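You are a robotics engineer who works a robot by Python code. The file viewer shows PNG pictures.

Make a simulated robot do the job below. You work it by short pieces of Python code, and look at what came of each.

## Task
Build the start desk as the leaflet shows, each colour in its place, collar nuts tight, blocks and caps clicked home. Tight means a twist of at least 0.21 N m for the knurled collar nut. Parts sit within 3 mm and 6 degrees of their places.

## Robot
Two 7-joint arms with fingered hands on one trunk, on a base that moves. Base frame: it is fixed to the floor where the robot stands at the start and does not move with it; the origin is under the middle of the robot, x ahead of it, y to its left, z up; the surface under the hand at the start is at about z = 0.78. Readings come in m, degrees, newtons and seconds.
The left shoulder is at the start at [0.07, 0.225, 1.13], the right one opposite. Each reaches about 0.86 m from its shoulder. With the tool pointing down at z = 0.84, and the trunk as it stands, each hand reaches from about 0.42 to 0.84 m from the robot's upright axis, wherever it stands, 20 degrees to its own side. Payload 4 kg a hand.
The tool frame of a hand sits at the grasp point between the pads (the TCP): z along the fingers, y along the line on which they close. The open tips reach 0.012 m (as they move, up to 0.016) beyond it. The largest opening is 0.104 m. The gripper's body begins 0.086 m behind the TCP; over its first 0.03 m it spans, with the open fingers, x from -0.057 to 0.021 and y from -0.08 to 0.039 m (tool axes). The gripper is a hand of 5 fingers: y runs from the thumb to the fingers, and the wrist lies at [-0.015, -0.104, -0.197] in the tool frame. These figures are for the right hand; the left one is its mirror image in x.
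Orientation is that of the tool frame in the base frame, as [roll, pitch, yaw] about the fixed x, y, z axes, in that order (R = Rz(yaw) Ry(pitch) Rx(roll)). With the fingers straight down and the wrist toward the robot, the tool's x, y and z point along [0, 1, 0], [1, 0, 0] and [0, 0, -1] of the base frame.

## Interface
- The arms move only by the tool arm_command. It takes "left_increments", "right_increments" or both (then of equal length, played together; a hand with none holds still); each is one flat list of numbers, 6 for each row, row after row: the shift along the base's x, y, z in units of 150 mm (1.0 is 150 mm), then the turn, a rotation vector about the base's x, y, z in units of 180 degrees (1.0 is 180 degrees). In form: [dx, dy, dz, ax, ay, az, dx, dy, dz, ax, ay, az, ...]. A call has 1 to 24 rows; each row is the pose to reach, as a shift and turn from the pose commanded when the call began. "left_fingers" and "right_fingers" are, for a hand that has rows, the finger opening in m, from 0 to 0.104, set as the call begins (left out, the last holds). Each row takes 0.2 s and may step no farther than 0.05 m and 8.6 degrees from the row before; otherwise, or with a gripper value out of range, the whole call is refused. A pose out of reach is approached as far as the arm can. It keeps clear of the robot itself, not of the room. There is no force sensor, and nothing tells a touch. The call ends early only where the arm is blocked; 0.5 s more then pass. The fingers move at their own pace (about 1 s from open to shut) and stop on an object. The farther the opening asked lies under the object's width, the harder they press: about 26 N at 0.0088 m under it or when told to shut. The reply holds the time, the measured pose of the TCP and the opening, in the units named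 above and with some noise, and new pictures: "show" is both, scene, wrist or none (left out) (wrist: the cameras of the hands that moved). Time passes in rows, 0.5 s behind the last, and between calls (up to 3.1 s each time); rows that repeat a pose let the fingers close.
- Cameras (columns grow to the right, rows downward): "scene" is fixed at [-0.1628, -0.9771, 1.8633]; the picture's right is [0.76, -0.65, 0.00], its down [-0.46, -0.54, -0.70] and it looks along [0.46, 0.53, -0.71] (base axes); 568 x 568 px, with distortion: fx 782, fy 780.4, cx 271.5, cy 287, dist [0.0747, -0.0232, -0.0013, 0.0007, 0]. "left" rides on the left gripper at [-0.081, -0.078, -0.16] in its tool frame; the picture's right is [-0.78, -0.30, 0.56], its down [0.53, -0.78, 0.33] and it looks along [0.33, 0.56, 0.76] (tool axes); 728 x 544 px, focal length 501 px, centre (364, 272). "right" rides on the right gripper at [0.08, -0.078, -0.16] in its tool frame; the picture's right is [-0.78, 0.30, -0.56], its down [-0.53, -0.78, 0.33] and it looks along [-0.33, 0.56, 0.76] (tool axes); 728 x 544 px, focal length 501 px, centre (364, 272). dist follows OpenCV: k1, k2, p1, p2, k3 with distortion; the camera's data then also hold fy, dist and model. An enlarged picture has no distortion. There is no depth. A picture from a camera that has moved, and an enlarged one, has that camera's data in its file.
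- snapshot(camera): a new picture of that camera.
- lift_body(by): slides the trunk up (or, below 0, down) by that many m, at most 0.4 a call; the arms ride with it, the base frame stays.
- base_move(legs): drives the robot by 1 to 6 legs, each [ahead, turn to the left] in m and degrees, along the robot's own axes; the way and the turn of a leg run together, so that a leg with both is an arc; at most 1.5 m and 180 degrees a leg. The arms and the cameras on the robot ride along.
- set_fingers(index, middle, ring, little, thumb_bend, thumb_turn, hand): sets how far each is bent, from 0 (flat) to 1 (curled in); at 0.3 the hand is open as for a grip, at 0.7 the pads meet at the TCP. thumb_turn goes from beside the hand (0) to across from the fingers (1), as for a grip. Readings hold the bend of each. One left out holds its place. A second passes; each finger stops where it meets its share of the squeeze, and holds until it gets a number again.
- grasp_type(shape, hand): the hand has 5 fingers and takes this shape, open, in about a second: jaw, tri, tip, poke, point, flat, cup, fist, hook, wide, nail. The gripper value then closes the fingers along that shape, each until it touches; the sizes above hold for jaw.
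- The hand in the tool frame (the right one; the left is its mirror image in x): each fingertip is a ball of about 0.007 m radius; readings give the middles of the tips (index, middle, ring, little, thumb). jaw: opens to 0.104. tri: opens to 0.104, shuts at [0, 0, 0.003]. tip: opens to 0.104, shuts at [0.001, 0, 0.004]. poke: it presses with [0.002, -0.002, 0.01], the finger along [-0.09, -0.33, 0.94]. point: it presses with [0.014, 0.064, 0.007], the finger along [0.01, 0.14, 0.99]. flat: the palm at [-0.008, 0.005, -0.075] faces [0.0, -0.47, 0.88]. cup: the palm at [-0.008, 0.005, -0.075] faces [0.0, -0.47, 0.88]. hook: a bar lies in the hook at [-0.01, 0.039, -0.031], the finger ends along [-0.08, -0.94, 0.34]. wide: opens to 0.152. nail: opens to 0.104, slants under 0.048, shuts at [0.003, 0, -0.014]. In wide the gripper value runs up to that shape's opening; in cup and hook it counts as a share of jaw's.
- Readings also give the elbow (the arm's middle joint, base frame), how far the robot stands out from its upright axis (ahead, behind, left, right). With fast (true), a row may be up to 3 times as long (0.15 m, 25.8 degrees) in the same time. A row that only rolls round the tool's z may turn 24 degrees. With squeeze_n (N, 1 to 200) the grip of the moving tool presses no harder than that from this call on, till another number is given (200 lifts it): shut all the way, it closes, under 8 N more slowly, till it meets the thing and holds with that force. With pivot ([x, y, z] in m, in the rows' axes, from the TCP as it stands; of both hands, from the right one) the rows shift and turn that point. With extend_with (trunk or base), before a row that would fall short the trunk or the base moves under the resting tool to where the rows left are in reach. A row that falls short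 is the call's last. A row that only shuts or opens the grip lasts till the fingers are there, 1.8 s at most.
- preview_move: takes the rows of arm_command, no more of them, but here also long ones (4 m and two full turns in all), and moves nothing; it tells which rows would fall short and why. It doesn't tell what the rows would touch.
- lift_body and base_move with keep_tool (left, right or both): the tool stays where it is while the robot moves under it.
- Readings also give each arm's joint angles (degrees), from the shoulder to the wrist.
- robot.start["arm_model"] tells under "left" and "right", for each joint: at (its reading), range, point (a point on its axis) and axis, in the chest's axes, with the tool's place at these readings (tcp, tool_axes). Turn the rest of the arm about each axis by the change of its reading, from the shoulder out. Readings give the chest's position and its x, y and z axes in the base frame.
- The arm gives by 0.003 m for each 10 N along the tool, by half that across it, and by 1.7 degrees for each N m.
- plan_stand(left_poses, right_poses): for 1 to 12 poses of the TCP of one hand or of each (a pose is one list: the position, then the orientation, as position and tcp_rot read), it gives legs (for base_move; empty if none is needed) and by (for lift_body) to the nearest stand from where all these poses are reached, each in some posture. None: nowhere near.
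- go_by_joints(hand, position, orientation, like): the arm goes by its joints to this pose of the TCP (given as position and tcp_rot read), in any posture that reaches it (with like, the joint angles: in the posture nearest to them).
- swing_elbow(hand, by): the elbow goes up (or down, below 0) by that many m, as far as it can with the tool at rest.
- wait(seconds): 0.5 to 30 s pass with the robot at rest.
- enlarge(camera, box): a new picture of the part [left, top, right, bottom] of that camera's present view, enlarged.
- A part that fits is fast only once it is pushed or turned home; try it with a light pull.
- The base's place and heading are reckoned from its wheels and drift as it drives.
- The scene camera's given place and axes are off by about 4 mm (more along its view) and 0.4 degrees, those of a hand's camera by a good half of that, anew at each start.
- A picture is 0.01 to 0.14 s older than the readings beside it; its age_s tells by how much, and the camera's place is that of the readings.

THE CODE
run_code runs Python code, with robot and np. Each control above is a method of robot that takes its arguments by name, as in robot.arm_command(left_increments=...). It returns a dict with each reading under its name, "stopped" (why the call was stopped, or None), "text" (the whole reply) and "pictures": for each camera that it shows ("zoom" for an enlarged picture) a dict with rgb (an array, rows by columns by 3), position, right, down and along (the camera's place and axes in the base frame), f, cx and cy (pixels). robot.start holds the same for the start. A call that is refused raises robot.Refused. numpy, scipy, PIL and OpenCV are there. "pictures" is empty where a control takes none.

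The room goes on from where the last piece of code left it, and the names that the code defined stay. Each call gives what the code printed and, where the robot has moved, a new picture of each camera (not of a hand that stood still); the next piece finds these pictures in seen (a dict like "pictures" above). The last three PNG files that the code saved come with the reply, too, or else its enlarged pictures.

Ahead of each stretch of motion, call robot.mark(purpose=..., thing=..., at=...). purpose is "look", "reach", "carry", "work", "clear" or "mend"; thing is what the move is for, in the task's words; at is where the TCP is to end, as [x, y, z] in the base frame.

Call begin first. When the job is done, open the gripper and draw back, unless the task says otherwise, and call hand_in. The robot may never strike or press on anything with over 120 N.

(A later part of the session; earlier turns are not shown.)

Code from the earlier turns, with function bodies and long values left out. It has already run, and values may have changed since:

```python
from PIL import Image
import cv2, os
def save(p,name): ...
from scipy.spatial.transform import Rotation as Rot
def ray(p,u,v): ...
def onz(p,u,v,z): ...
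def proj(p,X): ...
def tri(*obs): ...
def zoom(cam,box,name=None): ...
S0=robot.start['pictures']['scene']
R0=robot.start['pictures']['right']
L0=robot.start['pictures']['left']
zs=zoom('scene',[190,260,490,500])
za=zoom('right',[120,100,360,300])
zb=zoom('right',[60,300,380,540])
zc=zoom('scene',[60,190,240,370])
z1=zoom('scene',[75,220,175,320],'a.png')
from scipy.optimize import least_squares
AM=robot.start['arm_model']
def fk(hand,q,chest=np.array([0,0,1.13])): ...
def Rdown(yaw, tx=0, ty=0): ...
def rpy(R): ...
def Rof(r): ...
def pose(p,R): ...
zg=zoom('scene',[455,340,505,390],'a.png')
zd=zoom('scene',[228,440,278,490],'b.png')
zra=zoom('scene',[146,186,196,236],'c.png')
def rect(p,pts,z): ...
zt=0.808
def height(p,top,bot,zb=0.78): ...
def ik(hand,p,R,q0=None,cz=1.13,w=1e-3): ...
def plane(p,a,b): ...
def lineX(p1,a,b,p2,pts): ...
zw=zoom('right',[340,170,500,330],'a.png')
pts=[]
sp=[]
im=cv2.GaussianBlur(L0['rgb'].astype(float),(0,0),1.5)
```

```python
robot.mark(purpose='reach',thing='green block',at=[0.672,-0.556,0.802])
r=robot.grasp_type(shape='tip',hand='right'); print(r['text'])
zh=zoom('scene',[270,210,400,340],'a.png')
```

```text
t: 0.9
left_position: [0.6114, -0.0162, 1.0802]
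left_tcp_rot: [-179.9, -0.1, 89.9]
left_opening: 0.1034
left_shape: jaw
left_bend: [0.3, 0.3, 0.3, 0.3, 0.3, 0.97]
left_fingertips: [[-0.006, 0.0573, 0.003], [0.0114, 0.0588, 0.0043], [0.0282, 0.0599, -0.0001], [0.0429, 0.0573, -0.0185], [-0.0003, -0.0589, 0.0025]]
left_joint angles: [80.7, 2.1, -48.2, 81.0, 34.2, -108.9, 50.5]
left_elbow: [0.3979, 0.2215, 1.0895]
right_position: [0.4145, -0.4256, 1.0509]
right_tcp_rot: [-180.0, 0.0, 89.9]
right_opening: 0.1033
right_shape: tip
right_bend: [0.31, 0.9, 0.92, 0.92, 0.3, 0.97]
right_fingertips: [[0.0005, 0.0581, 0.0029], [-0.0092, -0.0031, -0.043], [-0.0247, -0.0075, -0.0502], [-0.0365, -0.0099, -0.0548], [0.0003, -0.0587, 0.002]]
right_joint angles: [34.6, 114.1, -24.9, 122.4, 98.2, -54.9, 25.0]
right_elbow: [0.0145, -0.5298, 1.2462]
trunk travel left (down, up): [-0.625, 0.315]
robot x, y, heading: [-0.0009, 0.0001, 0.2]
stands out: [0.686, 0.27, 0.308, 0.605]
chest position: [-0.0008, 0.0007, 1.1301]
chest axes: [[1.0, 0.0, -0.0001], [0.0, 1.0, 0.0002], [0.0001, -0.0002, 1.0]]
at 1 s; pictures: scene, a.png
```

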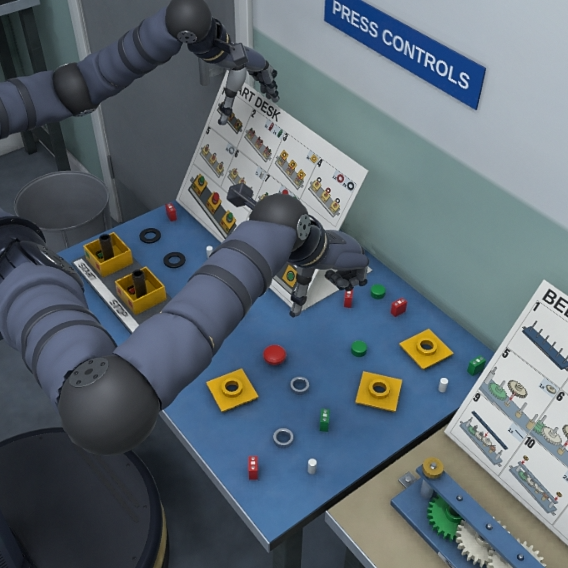

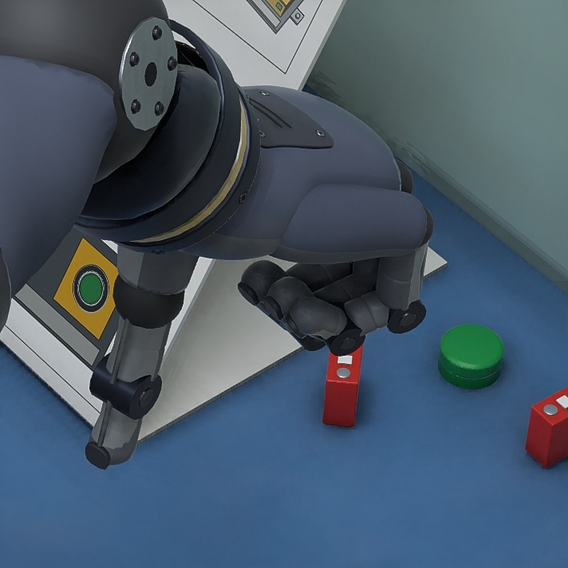

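```python
rng=np.random.default_rng(0)
def iks(hand,p,R,cz,n=14):
    lo,hi=np.array(AM[hand]['range']).T;out=[]
    for k in range(n):
        q0=lo+(hi-lo)*(0.15+0.7*rng.random(7))
        q,e,ea,pts=ik(hand,np.array(p),R,q0,cz,w=1e-4)
        if e<1e-3 and ea<.3: out.append((np.min(np.minimum(q-lo,hi-q)),q,pts[3]))
    out.sort(key=lambda t:-t[0]);return out
for cz in [1.13,1.27]:
  for name,p in [('H1+',[.337,.117,.82]),('H2+',[.33,-.009,.82]),('H3+',[.323,-.134,.82]),('H3-',[.32,-.172,.82])]:
    for yaw in [-3.5,176.5]:
        o=iks('right',p,Rdown(yaw),cz)
        print(cz,name,yaw,[(round(m),q.round(0).tolist(),e.round(2).tolist()) for m,q,e in o[:2]])
```

```text
1.13 H1+ -3.5 [(13, [85.0, -10.0, -108.0, 113.0, -130.0, 100.0, -50.0], [0.39, -0.15, 1.1]), (3, [3.0, -20.0, -60.0, 113.0, -42.0, -107.0, 42.0], [0.1, -0.1, 0.83])]
1.13 H1+ 176.5 [(8, [103.0, -15.0, -128.0, 78.0, -24.0, 66.0, 62.0], [0.38, -0.12, 1.19]), (7, [104.0, -16.0, -129.0, 78.0, -21.0, 65.0, 61.0], [0.38, -0.12, 1.2])]
1.13 H2+ -3.5 [(9, [112.0, -7.0, -130.0, 135.0, -127.0, 77.0, -26.0], [0.38, -0.17, 1.24]), (6, [-2.0, -5.0, -51.0, 135.0, -36.0, -109.0, 33.0], [0.07, -0.18, 0.8])]
1.13 H2+ 176.5 [(37, [90.0, 15.0, -110.0, 100.0, -55.0, 75.0, 77.0], [0.39, -0.29, 1.12]), (34, [93.0, 14.0, -113.0, 100.0, -52.0, 72.0, 75.0], [0.39, -0.28, 1.14])]
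1.13 H3+ -3.5 []
1.13 H3+ 176.5 [(22, [74.0, 39.0, -91.0, 113.0, -70.0, 93.0, 77.0], [0.33, -0.42, 1.05]), (14, [63.0, 38.0, -78.0, 113.0, -75.0, 101.0, 80.0], [0.31, -0.41, 1.01])]
1.13 H3- -3.5 []
1.13 H3- 176.5 [(29, [87.0, 44.0, -107.0, 115.0, -65.0, 85.0, 69.0], [0.32, -0.44, 1.11]), (16, [66.0, 45.0, -82.0, 115.0, 106.0, -99.0, -105.0], [0.3, -0.45, 1.03])]
1.27 H1+ -3.5 [(16, [53.0, -4.0, -108.0, 98.0, 17.0, -99.0, 114.0], [0.33, -0.18, 1.07]), (10, [-6.0, -13.0, -55.0, 98.0, -43.0, -83.0, 53.0], [0.05, -0.13, 0.95])]
1.27 H1+ 176.5 [(14, [62.0, -9.0, -99.0, 62.0, -77.0, 83.0, 72.0], [0.35, -0.16, 1.11]), (10, [73.0, -13.0, -119.0, 62.0, -54.0, 71.0, 66.0], [0.37, -0.14, 1.17])]
1.27 H2+ -3.5 [(25, [1.0, 13.0, -60.0, 119.0, -26.0, -90.0, 61.0], [0.08, -0.28, 0.95]), (16, [-22.0, -7.0, -37.0, 119.0, -39.0, -72.0, 33.0], [-0.04, -0.17, 0.96])]
1.27 H2+ 176.5 [(36, [65.0, 13.0, -103.0, 85.0, -76.0, 79.0, 72.0], [0.36, -0.28, 1.13]), (29, [75.0, 9.0, -118.0, 85.0, -64.0, 68.0, 68.0], [0.38, -0.26, 1.18])]
1.27 H3+ -3.5 [(13, [55.0, 42.0, -117.0, 131.0, -0.0, -88.0, 112.0], [0.27, -0.43, 1.11]), (13, [32.0, 46.0, -92.0, 131.0, -6.0, -87.0, 95.0], [0.2, -0.45, 1.06])]
1.27 H3+ 176.5 [(21, [49.0, 34.0, -82.0, 98.0, 88.0, -94.0, -113.0], [0.29, -0.39, 1.08]), (7, [34.0, 30.0, -62.0, 98.0, -104.0, 108.0, 65.0], [0.24, -0.37, 1.03])]
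1.27 H3- -3.5 [(11, [41.0, 53.0, -102.0, 133.0, -6.0, -81.0, 101.0], [0.21, -0.48, 1.11]), (11, [22.0, 54.0, -81.0, 133.0, -8.0, -80.0, 89.0], [0.15, -0.48, 1.07])]
1.27 H3- 176.5 [(37, [70.0, 38.0, -110.0, 100.0, -78.0, 76.0, 61.0], [0.32, -0.41, 1.17]), (30, [60.0, 40.0, -97.0, 100.0, -84.0, 85.0, 63.0], [0.3, -0.42, 1.13])]
at 1 s; pictures: none, as the robot has not moved
```

```python
from scipy.spatial.transform import Slerp
from scipy.ndimage import gaussian_filter1d
last=r
cmd={h:[np.array(r[h+'_position'],float),Rof(r[h+'_tcp_rot'])] for h in ['left','right']}
def meas(h,rr=None):
    rr=rr or last; return np.array(rr[h+'_position'],float),Rof(rr[h+'_tcp_rot'])
def dense(h,wps,rnd,vm,wm,start=None):
    st=start or cmd[h]
    P=[st[0]];Rs=[st[1]]
    for w in wps:
        P.append(np.array(w[0],float));Rs.append(Rs[-1] if len(w)<2 or w[1] is None else w[1])
    # time per leg in rows
    T=[0]
    for i in range(len(wps)):
        v=wps[i][2] if len(wps[i])>2 else vm
        T.append(T[-1]+max(np.linalg.norm(P[i+1]-P[i])/v,np.degrees(Rot.from_matrix(Rs[i+1]@Rs[i].T).magnitude())/wm,1e-3))
    t=np.arange(-4,T[-1]+4.001,0.02);tc=np.clip(t,0,T[-1])
    PP=np.stack([np.interp(tc,T,np.array(P)[:,k]) for k in range(3)],1)
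    Q=Slerp(T,Rot.from_matrix(np.array(Rs)))(tc).as_quat()
    for i in range(1,len(Q)):
        if Q[i]@Q[i-1]<0:Q[i]*=-1
    if rnd>0:
        PP=gaussian_filter1d(PP,rnd/0.02,axis=0,mode='nearest');Q=gaussian_filter1d(Q,rnd/0.02,axis=0,mode='nearest')
    return t,PP,Q,T[-1],P[-1],Rs[-1]
def plan(rnd=0.6,vm=0.045,wm=8.0,hold=0,**hw):
    D={h:dense(h,w,rnd,vm,wm) for h,w in hw.items() if w}
    N=max(int(np.ceil(d[3]+2*rnd-1e-6)) for d in D.values());N=max(N,1);out={}
    for h,(t,PP,Q,T,pe,Re) in D.items():
        ts=np.linspace(-rnd,T+rnd,N+1)[1:];idx=np.clip(np.searchsorted(t,ts),0,len(t)-1)
        rows=[(PP[i],Rot.from_quat(Q[i]).as_matrix()) for i in idx];rows[-1]=(pe,Re)
        out[h]=rows+[rows[-1]]*hold
    return out
def incs(h,rows):
    p0,R0_=cmd[h];o=[]
    for p,R in rows:o+=list((p-p0)/0.15)+list(Rot.from_matrix(R@R0_.T).as_rotvec()/np.pi)
    return [float(v) for v in o]
def prev(pl):
    k=max(1,int(np.ceil(len(next(iter(pl.values())))/24)))
    a={h+'_increments':incs(h,rows[::-1][::k][::-1]) for h,rows in pl.items()}
    t=robot.preview_move(**a)['text'];print(len(next(iter(pl.values()))),'rows:',t)
def brief(hs=('left','right')):
    for h in hs:
        p,R=meas(h);print(h,'t',last['t'],'pos',p,'err mm',((p-cmd[h][0])*1000).round(1),'rot err',np.degrees(Rot.from_matrix(R@cmd[h][1].T).as_rotvec()).round(2),'open',last[h+'_opening'],'q',last[h+'_joint angles'],'elb',last[h+'_elbow'],'cz',last['chest position'][2])
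    if last['stopped']:print('STOPPED',last['stopped'])
def run(pl,lf=None,rf=None,quiet=False,**kw):
    global last
    N=len(next(iter(pl.values())));k=int(np.ceil(N/24));n=int(np.ceil(N/k))
    for s in range(0,N,n):
        a={h+'_increments':incs(h,rows[s:s+n]) for h,rows in pl.items()}
        if s==0:
            if lf is not None:a['left_fingers']=lf
            if rf is not None:a['right_fingers']=rf
        last=robot.arm_command(**a,**kw)
        for h,rows in pl.items():cmd[h]=[rows[s:s+n][-1][0].copy(),rows[s:s+n][-1][1].copy()]
        if last['stopped']:
            print('STOPPED',last['stopped']);print(last['text']);break
    if not quiet:brief(list(pl))
    return last
for yaw in [75,-105]:
    o=iks('left',[.513,.132,.805],Rdown(yaw),1.13)
    print(yaw,[(round(m),q.round(0).tolist(),e.round(2).tolist()) for m,q,e in o[:3]])
Rg=Rdown(-7,ty=-8); print('tool z',Rg[:,2],'wrist off',Rg@np.array([-.015,-.104,-.197]))
prev(plan(right=[([.60,-.50,.93],Rg),([.665,-.535,.87],Rg),([.672,-.556,.806],Rg)]))
for yaw in [75,-105]:
    prev(plan(left=[([.50,.09,1.0],Rdown(yaw*.6)),([.495,.135,.88],Rdown(yaw)),([.513,.132,.806],None)]))
```

```text
75 [(3, [78.0, 21.0, -97.0, 95.0, -121.0, 112.0, -31.0], [0.38, 0.33, 1.06]), (3, [78.0, 21.0, -97.0, 95.0, 59.0, -112.0, 149.0], [0.38, 0.33, 1.06]), (3, [78.0, 21.0, -97.0, 95.0, -121.0, 112.0, -31.0], [0.38, 0.33, 1.06])]
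-105 [(53, [78.0, 41.0, -94.0, 84.0, -62.0, 62.0, 106.0], [0.33, 0.43, 1.07]), (50, [74.0, 41.0, -88.0, 84.0, -66.0, 65.0, 108.0], [0.32, 0.43, 1.06]), (37, [58.0, 38.0, -63.0, 84.0, -81.0, 78.0, 112.0], [0.3, 0.41, 0.99])]
tool z [-0.017  -0.1381 -0.9903] wrist off [-0.1017  0.0251  0.1972]
11 rows: every row is in reach
right fingertips at the last pose, as now bent (base frame): [[0.73, -0.563, 0.804], [0.669, -0.558, 0.85], [0.662, -0.572, 0.86], [0.659, -0.582, 0.867], [0.614, -0.549, 0.805]]
13 rows: every row is in reach
left fingertips at the last pose, as now bent (base frame): [[0.532, 0.186, 0.802], [0.516, 0.192, 0.801], [0.5, 0.197, 0.805], [0.485, 0.198, 0.824], [0.497, 0.075, 0.803]]
17 rows: every row is in reach
left fingertips at the last pose, as now bent (base frame): [[0.491, 0.077, 0.802], [0.507, 0.072, 0.801], [0.523, 0.067, 0.805], [0.539, 0.066, 0.824], [0.527, 0.189, 0.803]]
at 1 s; pictures: scene
```

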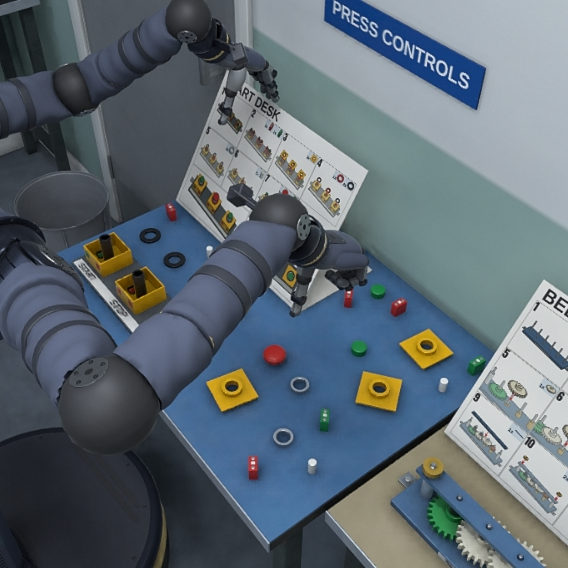

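```python
robot.mark(purpose='reach',thing='red block (left hand) and green block (right hand)',at=[0.513,0.132,0.806])
last=robot.grasp_type(shape='tip',hand='left')
Rl=Rdown(-105)
pl=plan(right=[([.58,-.48,.95],Rg),([.662,-.535,.865],Rg)],left=[([.52,.07,1.0],Rdown(-55)),([.505,.133,.865],Rl)],hold=1)
run(pl,lf=0.048,rf=0.048)
```

```text
right t 5.5 pos [ 0.6607 -0.5344  0.8667] err mm [-1.3  0.6  1.7] rot err [0.32 0.16 0.27] open 0.0461 q [-67.0, 131.5, 27.2, 61.4, 113.4, -25.3, 10.3] elb [0.2834, -0.4687, 1.2004] cz 1.1297
left t 5.5 pos [0.5019 0.1324 0.8651] err mm [-3.1 -0.6  0.1] rot err [-0.17  0.15 -0.1 ] open 0.0471 q [52.6, 34.5, -44.9, 90.4, 92.0, -91.9, -60.4] elb [0.3018, 0.3978, 0.9757] cz 1.1297
at 6 s; pictures: scene, right, left
```

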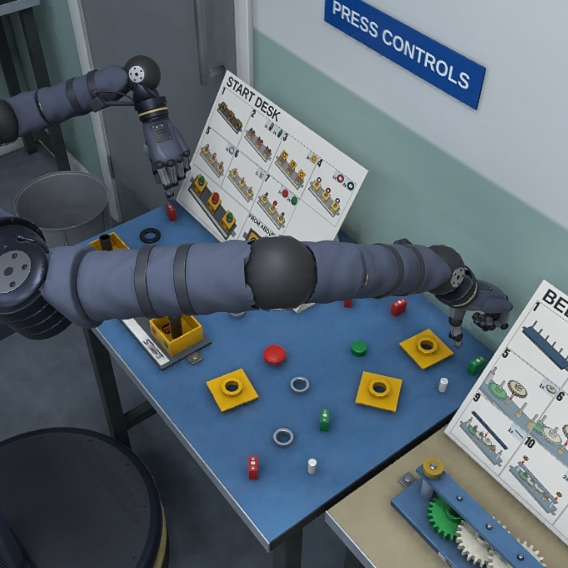

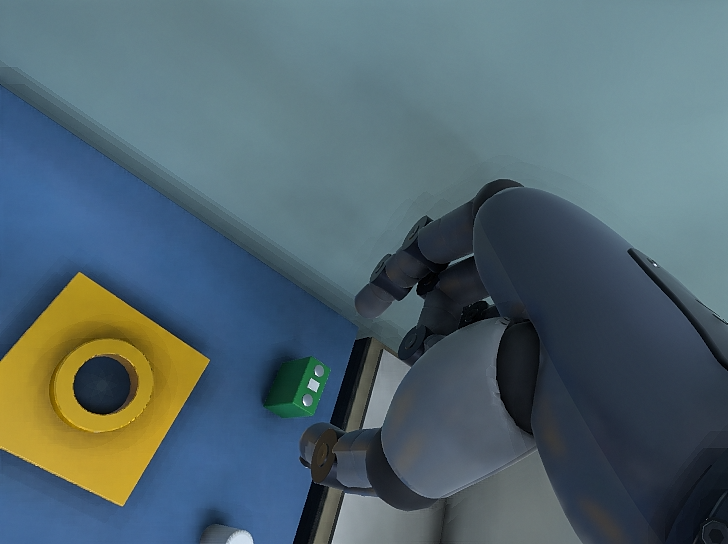

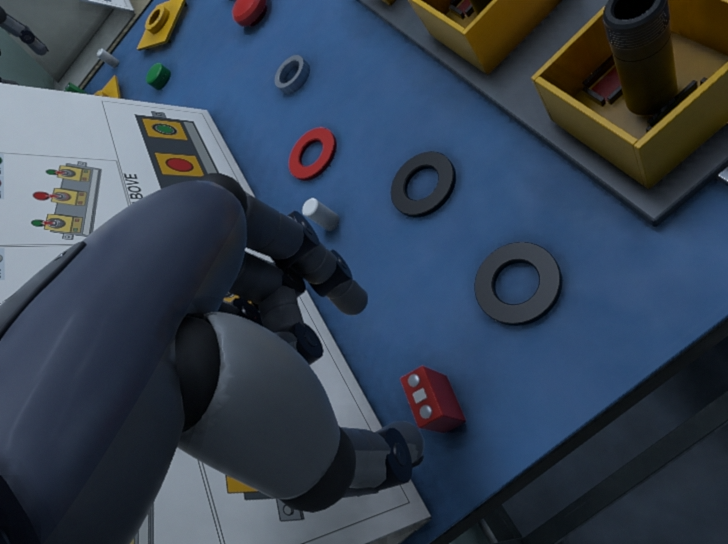

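```python
V={}
def grab(tag,cam,box,name=None):
    p=zoom(cam,box,name);p=dict(p);p['cam']=cam
    if cam!='scene':p['tool']=meas(cam)
    V[tag]=p;return p
L1=dict(seen['left']);R1=dict(seen['right']);S1=dict(seen['scene'])
grab('r1','right',[240,280,400,480],'a.png');grab('l1','left',[330,270,490,470],'b.png');grab('s1',"scene",[175,65,375,265],'c.png')
print(last['text'])
print(V['r1']['rgb'].shape,V['r1']['f'],V['r1']['position'],R1['position'])
```

```text
t: 5.5
left_position: [0.5019, 0.1324, 0.8651]
left_tcp_rot: [179.8, 0.1, -15.1]
left_opening: 0.0471
left_shape: tip
left_bend: [0.51, 0.93, 0.95, 0.96, 0.52, 1.0]
left_fingertips: [[-0.0007, 0.0311, 0.0036], [0.0094, -0.0034, -0.0467], [0.0256, -0.0073, -0.0559], [0.0371, -0.0082, -0.0621], [0.0, -0.0321, 0.0031]]
left_joint angles: [52.6, 34.5, -44.9, 90.4, 92.0, -91.9, -60.4]
left_elbow: [0.3018, 0.3978, 0.9757]
right_position: [0.6607, -0.5344, 0.8667]
right_tcp_rot: [-179.8, 7.7, 83.3]
right_opening: 0.0461
right_shape: tip
right_bend: [0.51, 0.93, 0.95, 0.96, 0.53, 1.0]
right_fingertips: [[-0.0005, 0.0311, 0.0044], [-0.009, -0.0036, -0.0467], [-0.0248, -0.0071, -0.0549], [-0.0361, -0.0078, -0.0621], [0.0001, -0.0318, 0.0036]]
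right_joint angles: [-67.0, 131.5, 27.2, 61.4, 113.4, -25.3, 10.3]
right_elbow: [0.2834, -0.4687, 1.2004]
left joints allow a turn about the tool's z of: [130.0, -130.0]
right joints allow a turn about the tool's z of: [0.0, 0.0]
trunk travel left (down, up): [-0.625, 0.315]
robot x, y, heading: [-0.0009, 0.0001, 0.2]
stands out: [0.716, 0.27, 0.481, 0.588]
chest position: [-0.0008, 0.0006, 1.1297]
chest axes: [[1.0, 0.0, 0.0], [0.0, 1.0, 0.0003], [0.0, -0.0003, 1.0]]
(544, 728, 3) 1363.0 [ 0.5956 -0.4249  1.0138] [ 0.5956 -0.4249  1.0138]
at 6 s; pictures: a.png, b.png, c.png
```

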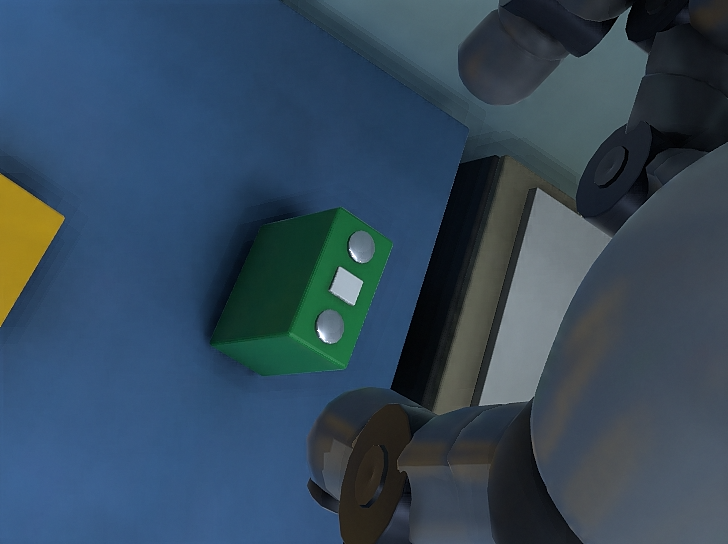

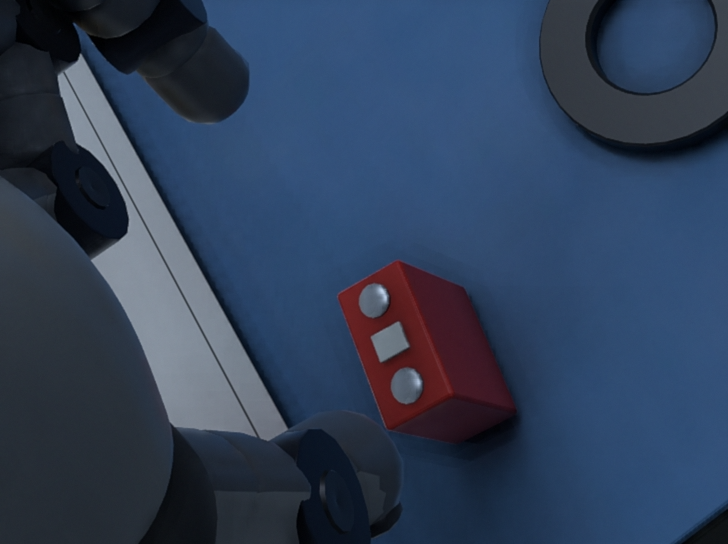

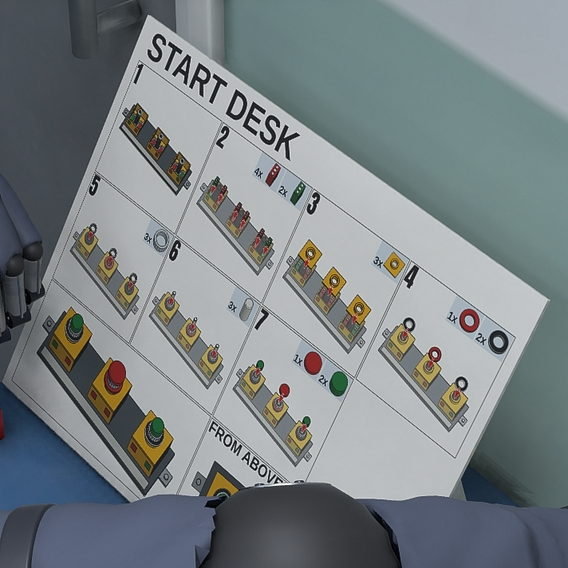

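```python
for p,c in [(S0,'scene'),(R0,'right'),(L0,'left'),(zs,'scene'),(za,'right'),(zb,'right'),(zc,'scene'),(z1,'scene'),(zg,'scene'),(zd,'scene'),(zra,'scene'),(L1,'left'),(R1,'right'),(S1,'scene')]: p['cam']=c
def tips(h,rr=None):
    rr=rr or last;p,R=meas(h,rr);return np.array(rr[h+'_fingertips'])@R.T+p
def draw(p,name,pts=(),circ=(),segs=(),k=1):
    im=np.ascontiguousarray(p['rgb']).copy()
    if k!=1: im=cv2.resize(im,None,fx=k,fy=k,interpolation=cv2.INTER_CUBIC)
    def P(X):
        uv=proj(p,X)[0];return tuple(int(round(((c+.5)*k-.5)*16)) for c in uv)
    for X in pts: cv2.circle(im,P(X),40,(255,0,255),-1,cv2.LINE_AA,4)
    for X,rad in circ:
        dd=(X-p['position'])@p['along'];cv2.circle(im,P(X),int(16*k*p['f']*rad/dd),(0,255,255),1,cv2.LINE_AA,4)
    for a,b in segs: cv2.line(im,P(a),P(b),(255,255,0),1,cv2.LINE_AA,4)
    Image.fromarray(im).save(name)
def gam(p,g=0.6):
    q=dict(p);q['rgb']=(255*(p['rgb']/255.)**g).astype(np.uint8);return q
tr=tips('right');tl=tips('left')
grab('rt','right',[335,260,415,340]);grab('lt','left',[310,260,390,340]);grab('lh','left',[500,0,728,240])
draw(gam(V['rt']),'a.png',pts=[tr[0]],circ=[(tr[0],.007)]);draw(gam(V['lt']),'b.png',pts=[tl[0]],circ=[(tl[0],.007)]);save(gam(V['lh']),'c.png')
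print(proj(V['rt'],tr[0]),proj(V['lt'],tl[0]))
```

```text
[[348.9607 287.8733]] [[413.8058 267.4613]]
at 6 s; pictures: a.png, b.png, c.png
```

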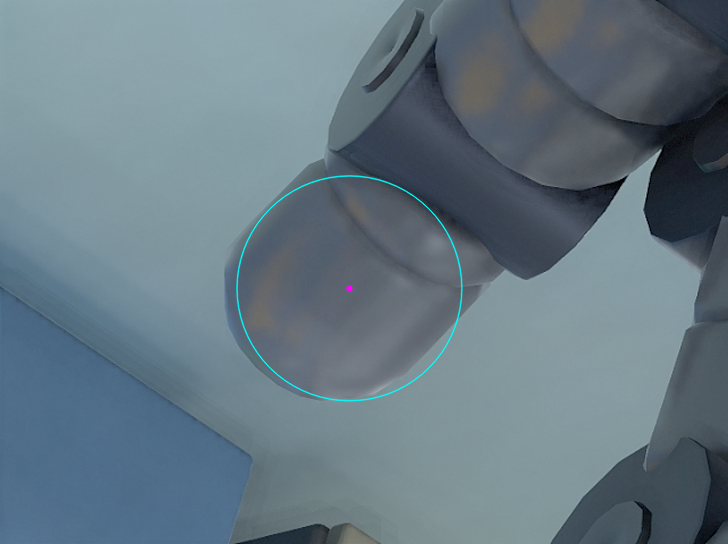

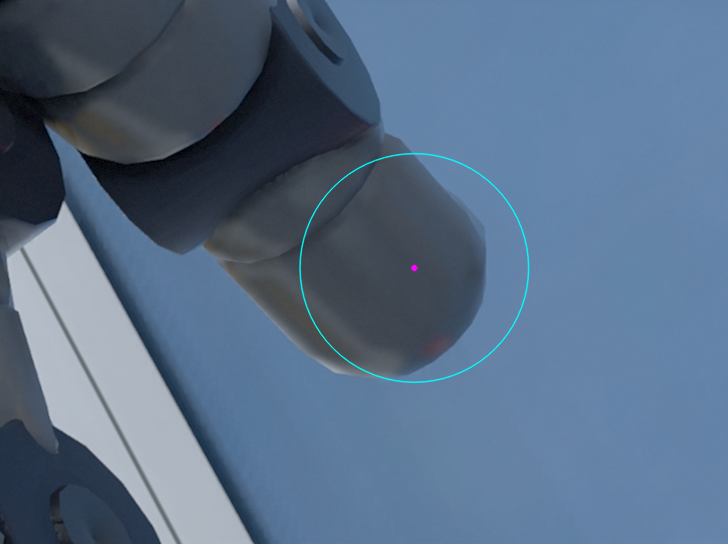

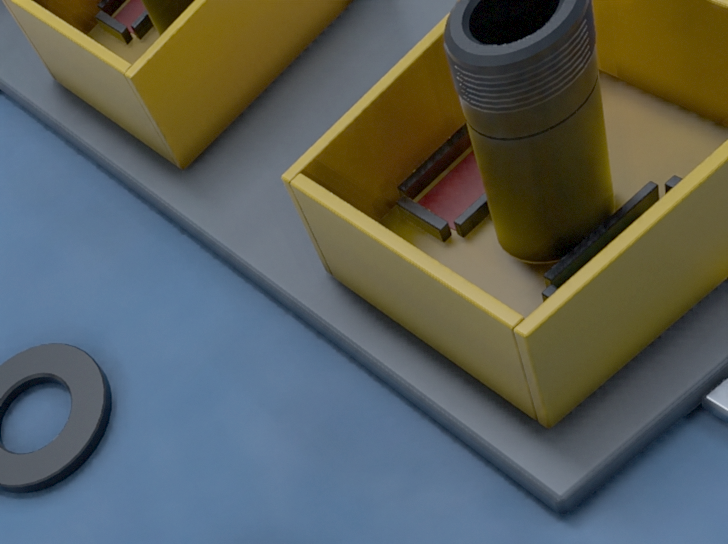

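```python
CAL={c:np.zeros(6) for c in ['scene','left','right']}
def cor(p,x=None):
    x=CAL[p['cam']] if x is None else x
    A=np.stack([p['right'],p['down'],p['along']],1)
    U,_,Vt=np.linalg.svd(A);A=U@Vt
    A2=A@Rot.from_rotvec(x[3:]).as_matrix()
    q=dict(p);q['position']=np.array(p['position'])+A@x[:3];q['right'],q['down'],q['along']=A2.T;return q
OBS=[];FIX=[]
def ob(n,*L,s=1.5):
    for p,u,v in L:OBS.append((n,p,u,v,s))
def ba(verbose=True,extra=None):
    names=sorted({o[0] for o in OBS});ix={n:i for i,n in enumerate(names)}
    X0=np.array([tri(*[(cor(p),u,v) for m,p,u,v,s in OBS if m==n])[0] for n in names])
    cams=['scene','left','right']
    pri=np.r_[[.003,.003,.005,.005,.005,.005],[.002]*3,[.003]*3,[.002]*3,[.003]*3]
    pics={id(o[1]):o[1] for o in OBS};pics.update({id(o[1]):o[1] for o in FIX})
    def res1(q,X,u,v,s,floor):
        d=(X-q['position'])@q['along'];sig=np.hypot(s,floor*q['f']/d);return (proj(q,X)[0]-[u,v])/sig
    def f(x):
        C={c:x[6*i:6*i+6] for i,c in enumerate(cams)};X=x[18:].reshape(-1,3)
        Q={k:cor(p,C[p['cam']]) for k,p in pics.items()}
        r=[x[:18]/pri]
        for n,p,u,v,s in OBS:r.append(res1(Q[id(p)],X[ix[n]],u,v,s,.0002))
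        for Xf,p,u,v,s in FIX:r.append(res1(Q[id(p)],Xf,u,v,s,.0003))
        return np.concatenate(r)
    x0=np.r_[np.concatenate([CAL[c] for c in cams]),X0.ravel()]
    s=least_squares(f,x0,x_scale=1e-3,loss='soft_l1',f_scale=2.)
    cov=np.linalg.inv(s.jac.T@s.jac);sd=np.sqrt(np.diag(cov))
    for i,c in enumerate(cams):
        CAL[c]=s.x[6*i:6*i+6];print(c,(CAL[c][:3]*1000).round(1),np.degrees(CAL[c][3:]).round(2),'+-',(sd[6*i:6*i+3]*1000).round(1),np.degrees(sd[6*i+3:6*i+6]).round(2))
    r=s.fun[18:].reshape(-1,2);print('rms',np.sqrt((r**2).mean()).round(2),'worst',[(OBS[i][0] if i<len(OBS) else 'fix',OBS[i][1]['cam'] if i<len(OBS) else '',r[i].round(1).tolist()) for i in np.argsort(-(r**2).sum(1))[:5]])
    PT={n:s.x[18:].reshape(-1,3)[ix[n]] for n in names}
    if verbose:
        for n in names:print(n,PT[n],(sd[18+3*ix[n]:21+3*ix[n]]*1000).round(1))
    return PT
FIX+=[(tr[0],V['rt'],338,288,6),(tl[0],V['lt'],372,263,6)]
r1,l1,lh=V['r1'],V['l1'],V['lh']
ob('lidA1',(zs,454,187),(za,549,293),(R1,80,272),s=1);ob('lidA2',(zs,499,231),(za,671,405),(r1,64,217),s=1);ob('lidA3',(zs,443,262),(za,592,520),(R1,123,504),s=1);ob('lidA4',(zs,398,217),(za,458,405),s=1)
ob('lidB1',(zs,330,268),(zb,401,64),s=1);ob('lidB2',(zs,403,284),(zb,552,57),s=1);ob('lidB3',(zs,390,343),(zb,575,215),s=1);ob('lidB4',(zs,314,327),(zb,419,236),s=1)
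ob('Rb',(zs,302,119),(za,144,130),s=1);ob('Rc',(zs,398,137),(za,416,171),s=1);ob('Ga',(zs,256,351),(zb,344,413),s=1);ob('pinA',(zs,481,286),(zb,697,31),s=1)
ob('Gb',(zg,262,231),(r1,347,285));ob('Gb1',(zg,290,174),(r1,342,208));ob('Gb2',(zg,353,229),(r1,393,244));ob('Gb3',(zg,231,303),(r1,346,368));ob('Gb4',(zg,170,245),(r1,289,334))
ob('Gb3b',(zg,200,411),(r1,262,375),(zw,232,383));ob('Gb4b',(zg,139,358),(r1,211,344),(zw,208,359));zw['cam']='right'
ob('Ra',(zra,275,235),(l1,390,341));ob('Ra1',(zra,285,192),(l1,389,429));ob('Ra2',(zra,218,212),(l1,453,394));ob('Ra3',(zra,266,291),(l1,398,260));ob('Ra4',(zra,334,270),(l1,338,294));ob('Ra3b',(zra,280,403),(l1,465,288))
ob('H1pp',(z1,220,69),(lh,524,337));ob('H1pm',(z1,316,171),(lh,283,179));ob('H2pp',(z1,401,264),(lh,130,78));ob('H1pmb',(z1,329,246),(lh,330,273))
ob('gcap2',(zs,321,221),(za,287,470),(L1,155,72),s=1.5);ob('pinA',(L1,101,53),s=1.5)
PT=ba()
```

```text
scene [0.  0.2 2.4] [-0.08 -0.08  0.18] +- [2.6 2.7 2.7] [0.11 0.1  0.1 ]
left [ 2.4  0.  -0.2] [-0.08  0.01 -0.07] +- [0.7 0.7 1.6] [0.14 0.13 0.14]
right [ 0.3 -0.  -0.7] [-0.02  0.11 -0.02] +- [0.5 0.6 1.5] [0.09 0.07 0.13]
rms 0.31 worst [('Gb4b', 'right', [-1.3, 0.4]), ('lidA2', 'scene', [-0.4, 1.1]), ('lidA3', 'right', [0.9, -0.1]), ('lidA3', 'scene', [-0.3, 0.8]), ('lidA1', 'scene', [-0.7, 0.4])]
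Ga [ 0.3887 -0.4671  0.8101] [0.9 1.  2.1]
Gb [ 0.6664 -0.5562  0.8095] [0.9 1.1 1.6]
Gb1 [ 0.6795 -0.5514  0.8083] [0.9 1.1 1.6]
Gb2 [ 0.6779 -0.5646  0.8083] [0.9 1.2 1.6]
Gb3 [ 0.6529 -0.5615  0.8081] [0.8 1.1 1.5]
Gb3b [ 0.6531 -0.5612  0.7812] [0.8 1.1 1.6]
Gb4 [ 0.6545 -0.5483  0.8082] [0.8 1.1 1.6]
Gb4b [ 0.6544 -0.5486  0.7814] [0.8 1.1 1.6]
H1pm [0.3657 0.0589 0.8223] [0.8 1.2 1.3]
H1pmb [0.3655 0.0591 0.7865] [0.8 1.2 1.4]
H1pp [0.3701 0.1256 0.8223] [0.8 1.2 1.4]
H2pp [0.3616 0.0008 0.8226] [0.8 1.2 1.3]
Ra [0.5101 0.1303 0.8093] [0.7 1.1 1.5]
Ra1 [0.5198 0.1408 0.8078] [0.7 1.1 1.5]
Ra2 [0.507  0.1442 0.8079] [0.7 1.1 1.5]
Ra3 [0.5004 0.1197 0.8079] [0.7 1.1 1.4]
Ra3b [0.5005 0.1198 0.7807] [0.7 1.1 1.5]
Ra4 [0.5132 0.1162 0.808 ] [0.7 1.1 1.4]
Rb [ 0.6164 -0.2946  0.8074] [2.1 1.1 3.1]
Rc [ 0.6688 -0.3741  0.8085] [1.8 1.  2.5]
gcap2 [ 0.5454 -0.3911  0.7932] [1.2 1.  2. ]
lidA1 [ 0.6741 -0.4434  0.7889] [1.2 1.  2.1]
lidA2 [ 0.6622 -0.509   0.7908] [0.9 1.1 1.9]
lidA3 [ 0.5968 -0.4982  0.7886] [0.8 1.  1.7]
lidA4 [ 0.6081 -0.4326  0.7862] [1.4 1.  2.3]
lidB1 [ 0.5135 -0.4348  0.7891] [1.2 1.  2.3]
lidB2 [ 0.5503 -0.4914  0.7896] [1.2 1.1 2.2]
lidB3 [ 0.4939 -0.528   0.7897] [1.  1.1 2.1]
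lidB4 [ 0.4574 -0.4715  0.7879] [1.  1.1 2.2]
pinA [ 0.5919 -0.5452  0.8048] [1.1 1.2 1.9]
at 6 s; pictures: none, as the robot has not moved
```

```python
def err(h):
    p,R=meas(h);return p-cmd[h][0],R@cmd[h][1].T
def comp(h,p,R):
    e,Re=err(h);return np.array(p,float)-e,Re.T@R
def tcp_for(ball,R,off=(0,0,0.004)): return np.array(ball,float)-R@np.array(off)
Rg=Rdown(-7.07,ty=-8);Rl=Rdown(-105)
tg=tcp_for([.6662,-.5564,.8043],Rg,(-.0002,-.0003,.004));tl_=tcp_for([.5101,.1302,.8043],Rl,(-.0003,-.0004,.0036))
pg,Rgc=comp('right',tg,Rg);pa,Rlc=comp('left',tl_,Rl)
pl=plan(right=[(pg+[0,.004,.022],Rgc,.025),(pg,Rgc,.015)],left=[(pa+[0,0,.022],Rlc,.025),(pa,Rlc,.015)],hold=1)
prev(pl)
```

```text
6 rows: right hand would fall short: row 2, 3, 4, 5, 6 (row 2: joint 1, 5 at its end (1 is at the shoulder); short by 0.009 m and 0.0 degrees; another posture of the arm reaches the last pose; with extend_with the robot looks for a place from which the rows are in reach)
left fingertips at the last pose, as now bent (base frame): [[0.504, 0.1, 0.803], [0.522, 0.132, 0.854], [0.538, 0.13, 0.863], [0.55, 0.128, 0.869], [0.52, 0.161, 0.804]]
right fingertips at the last pose, as now bent (base frame): [[0.699, -0.56, 0.803], [0.664, -0.557, 0.855], [0.659, -0.572, 0.865], [0.657, -0.581, 0.874], [0.637, -0.552, 0.804]]
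at 6 s; pictures: scene
```

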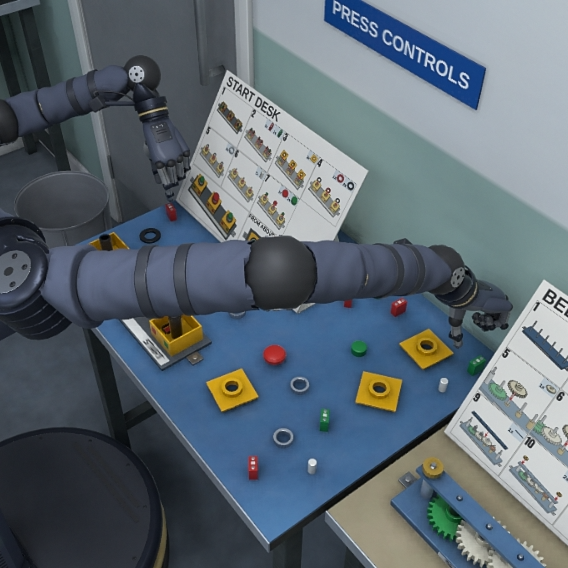

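```python
qn=last['right_joint angles']
pp,RR,pts=fk('right',qn);print(pp,pts[3])
def ik2(hand,p,R,q0,cz,fix=None,mar=0.):
    m=AM[hand];lo,hi=np.array(m['range']).T;q0=np.array(q0,float)
    def f(q):
        pp,RR,_=fk(hand,q,np.array([0,0,cz]))
        r=np.r_[(pp-p)*100,Rot.from_matrix(RR@R.T).as_rotvec()*20,(q-q0)*1e-4]
        return r if fix is None else np.r_[r,(q[fix[0]]-fix[1])*.1]
    s=least_squares(f,np.clip(q0,lo+mar+.1,hi-mar-.1),bounds=(lo+mar,hi-mar))
    pp,RR,pts=fk(hand,s.x,np.array([0,0,cz]))
    return s.x.round(0),round(np.linalg.norm(pp-p),4),round(np.degrees(Rot.from_matrix(RR@R.T).magnitude()),1),pts[3].round(2)
for cz in [1.09,1.07,1.05,1.03]:
    for q1 in [-66,-60]:
        print(cz,ik2('right',tg,Rg,qn,cz,fix=(0,q1)))
p0=cmd['right'][0]
for dz in [0,.01,.02,.03]:
    prev(plan(right=[([pg[0],pg[1],p0[2]+dz],Rgc)]))
```

```text
[ 0.6613 -0.5348  0.8673] [ 0.2843 -0.4659  1.2019]
1.09 (array([-66., 142.,   3.,  59., 164., -15., -22.]), np.float64(0.0069), np.float64(1.1), array([ 0.32, -0.43,  1.18]))
1.09 (array([-66., 142.,   3.,  59., 164., -15., -22.]), np.float64(0.0069), np.float64(1.1), array([ 0.32, -0.43,  1.18]))
1.07 (array([-66., 139.,  10.,  56., 151., -20., -14.]), np.float64(0.0), np.float64(0.0), array([ 0.31, -0.44,  1.15]))
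1.07 (array([-65., 142.,   4.,  56., 164., -18., -22.]), np.float64(0.0015), np.float64(0.2), array([ 0.31, -0.43,  1.16]))
1.05 (array([-66., 133.,  25.,  56., 124., -27.,   0.]), np.float64(0.0), np.float64(0.0), array([ 0.29, -0.46,  1.13]))
1.05 (array([-62., 143.,   2.,  57., 164., -20., -22.]), np.float64(0.0007), np.float64(0.1), array([ 0.31, -0.42,  1.15]))
1.03 (array([-66., 129.,  34.,  57., 114., -33.,   4.]), np.float64(0.0), np.float64(0.0), array([ 0.28, -0.47,  1.1 ]))
1.03 (array([-60., 143.,   1.,  57., 164., -22., -21.]), np.float64(0.0), np.float64(0.0), array([ 0.31, -0.42,  1.14]))
2 rows: every row is in reach
right fingertips at the last pose, as now bent (base frame): [[0.699, -0.56, 0.862], [0.664, -0.557, 0.913], [0.659, -0.572, 0.924], [0.657, -0.581, 0.932], [0.637, -0.552, 0.863]]
2 rows: every row is in reach
right fingertips at the last pose, as now bent (base frame): [[0.699, -0.56, 0.872], [0.664, -0.557, 0.923], [0.659, -0.572, 0.934], [0.657, -0.581, 0.942], [0.637, -0.552, 0.873]]
2 rows: every row is in reach
right fingertips at the last pose, as now bent (base frame): [[0.699, -0.56, 0.882], [0.664, -0.557, 0.933], [0.659, -0.572, 0.944], [0.657, -0.581, 0.952], [0.637, -0.552, 0.883]]
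3 rows: every row is in reach
right fingertips at the last pose, as now bent (base frame): [[0.699, -0.56, 0.892], [0.664, -0.557, 0.943], [0.659, -0.572, 0.954], [0.657, -0.581, 0.962], [0.637, -0.552, 0.893]]
at 6 s; pictures: scene
```

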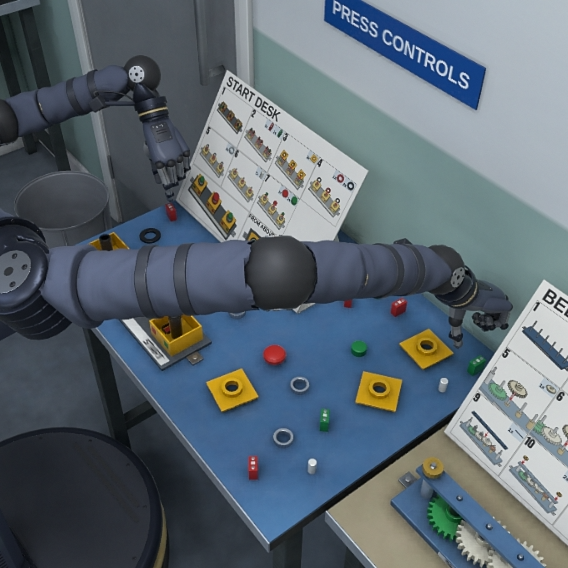

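```python
def lift(by,**k):
    global last
    z0=last['chest position'][2]
    last=robot.lift_body(by=by,**k)
    for h in cmd:
        if k.get('keep_tool') not in (h,'both'): cmd[h][0]=cmd[h][0]+[0,0,by]
    print('trunk',z0,'->',last['chest position'][2]);brief()
pl=plan(right=[(pg+[0,0,.061],Rgc,.02)],left=[(pa+[0,0,.061],Rlc,.02)])
run(pl)
e1=meas('right')[0]-tg;e2=meas('left')[0]-tl_;print(e1,e2)
if max(abs(e1[:2]).max(),abs(e2[:2]).max())<.003:
    lift(-0.061)
    print('to target mm',(meas('right')[0]-tg)*1000,(meas('left')[0]-tl_)*1000)
    print(last['right_fingertips'],last['left_fingertips'])
    grab('r2','right',[280,250,440,490],'a.png');grab('l2','left',[290,250,450,490],'b.png')
```

```text
right t 6.6 pos [ 0.6687 -0.5552  0.8683] err mm [0.8 1.1 0.8] rot err [ 0.28 -0.13 -0.01] open 0.0461 q [-66.4, 137.2, 14.7, 55.6, 141.2, -21.4, -7.9] elb [0.303, -0.4475, 1.2087] cz 1.1283
left t 6.6 pos [0.5105 0.1301 0.8683] err mm [-2.9 -0.2 -0.5] rot err [-0.03 -0.1   0.  ] open 0.0471 q [54.1, 33.4, -45.2, 88.7, 91.7, -92.5, -60.5] elb [0.3071, 0.3958, 0.9742] cz 1.1283
[0.0021 0.0005 0.0601] [0.0002 0.0004 0.0604]
trunk 1.1283 -> 1.0692
left t 7.9 pos [0.5101 0.1312 0.8087] err mm [-3.3  0.9  0.9] rot err [-0.03 -0.1  -0.1 ] open 0.0475 q [54.3, 33.5, -45.6, 88.6, 91.8, -92.2, -60.6] elb [0.3078, 0.3924, 0.9147] cz 1.0692
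right t 7.9 pos [ 0.6692 -0.5562  0.8078] err mm [1.3 0.1 1.3] rot err [ 0.17 -0.22  0.1 ] open 0.0461 q [-66.4, 138.1, 13.1, 55.4, 144.5, -20.9, -9.8] elb [0.3079, -0.4415, 1.1497] cz 1.0692
to target mm [ 2.6094 -0.5121 -0.4332] [-0.1863  1.464   0.8   ]
[[-0.0005, 0.0311, 0.0044], [-0.009, -0.0036, -0.0467], [-0.0248, -0.0071, -0.0549], [-0.0361, -0.0078, -0.0621], [0.0001, -0.0318, 0.0036]] [[-0.0002, 0.0313, 0.0037], [0.0094, -0.0034, -0.0467], [0.0256, -0.0073, -0.0559], [0.0371, -0.0082, -0.0621], [0.0, -0.0321, 0.0031]]
at 8 s; pictures: scene, right, left, a.png, b.png
```

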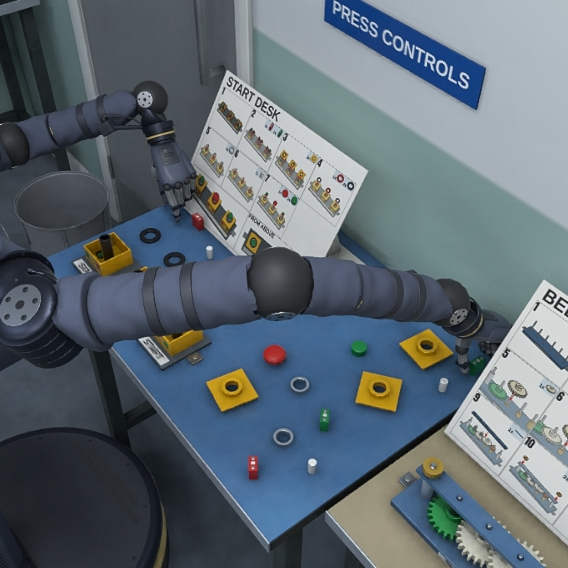

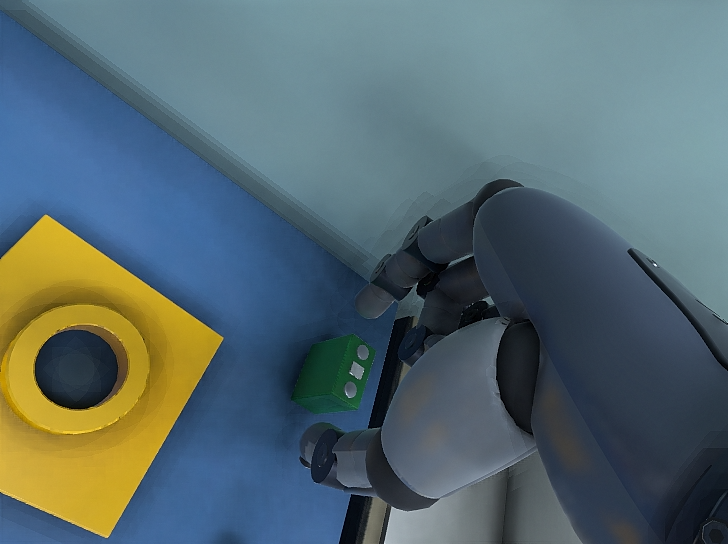

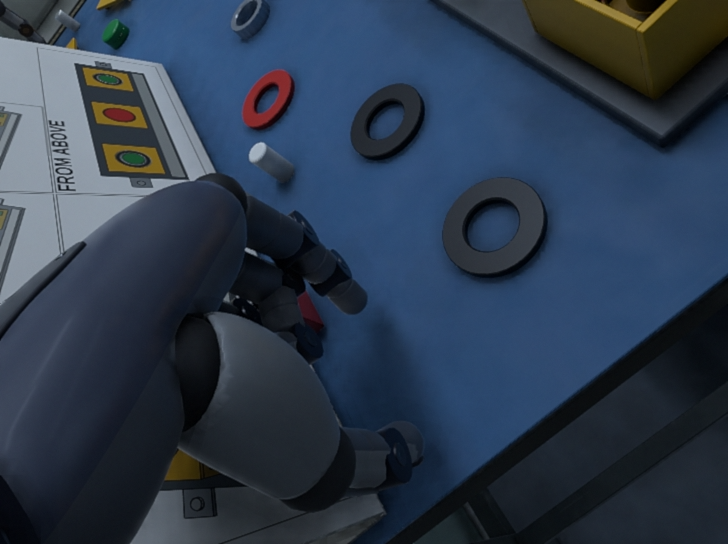

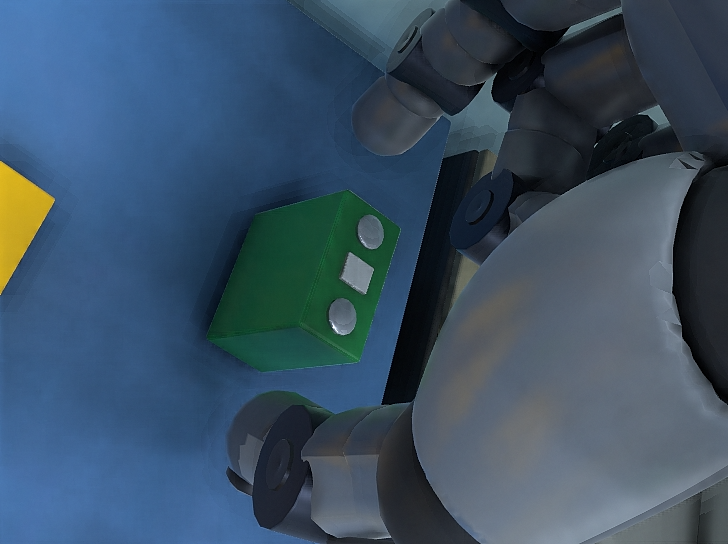

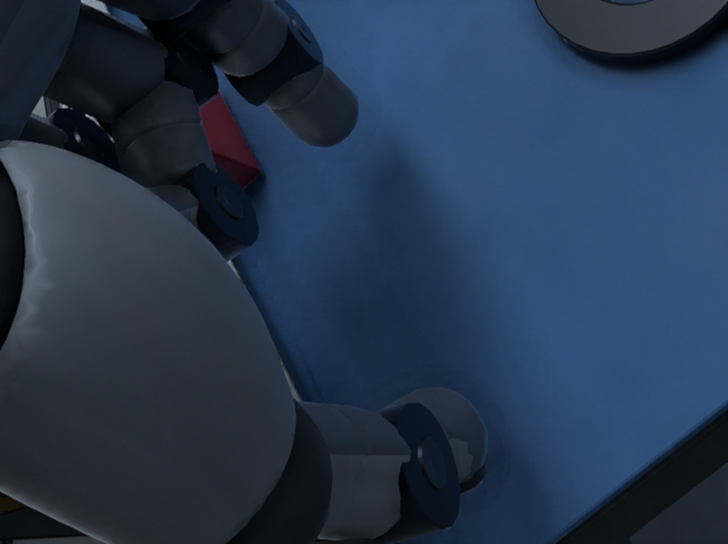

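```python
L2=dict(seen['left']);R2=dict(seen['right']);S2=dict(seen['scene'])
for p,c in [(L2,'left'),(R2,'right'),(S2,'scene')]:p['cam']=c
grab('s2','scene',[140,150,240,250],'a.png');grab('s3','scene',[173,197,223,247],'b.png');grab('l3','left',[220,250,360,390]);save(gam(V['l3']),'c.png')
print(last['text'])
```

```text
t: 7.9
left_position: [0.5101, 0.1312, 0.8087]
left_tcp_rot: [-179.8, -0.2, -15.0]
left_opening: 0.0475
left_shape: tip
left_bend: [0.51, 0.93, 0.95, 0.96, 0.52, 1.0]
left_fingertips: [[-0.0002, 0.0313, 0.0037], [0.0094, -0.0034, -0.0467], [0.0256, -0.0073, -0.0559], [0.0371, -0.0082, -0.0621], [0.0, -0.0321, 0.0031]]
left_joint angles: [54.3, 33.5, -45.6, 88.6, 91.8, -92.2, -60.6]
left_elbow: [0.3078, 0.3924, 0.9147]
right_position: [0.6692, -0.5562, 0.8078]
right_tcp_rot: [179.6, 8.1, 82.7]
right_opening: 0.0461
right_shape: tip
right_bend: [0.51, 0.93, 0.95, 0.96, 0.53, 1.0]
right_fingertips: [[-0.0005, 0.0311, 0.0044], [-0.009, -0.0036, -0.0467], [-0.0248, -0.0071, -0.0549], [-0.0361, -0.0078, -0.0621], [0.0001, -0.0318, 0.0036]]
right_joint angles: [-66.4, 138.1, 13.1, 55.4, 144.5, -20.9, -9.8]
right_elbow: [0.3079, -0.4415, 1.1497]
trunk travel left (down, up): [-0.564, 0.376]
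robot x, y, heading: [-0.0009, 0.0001, 0.2]
stands out: [0.723, 0.27, 0.476, 0.608]
chest position: [-0.0008, 0.0005, 1.0692]
chest axes: [[1.0, 0.0, 0.0002], [0.0, 1.0, 0.0], [-0.0002, 0.0, 1.0]]
at 8 s; pictures: a.png, b.png, c.png
```

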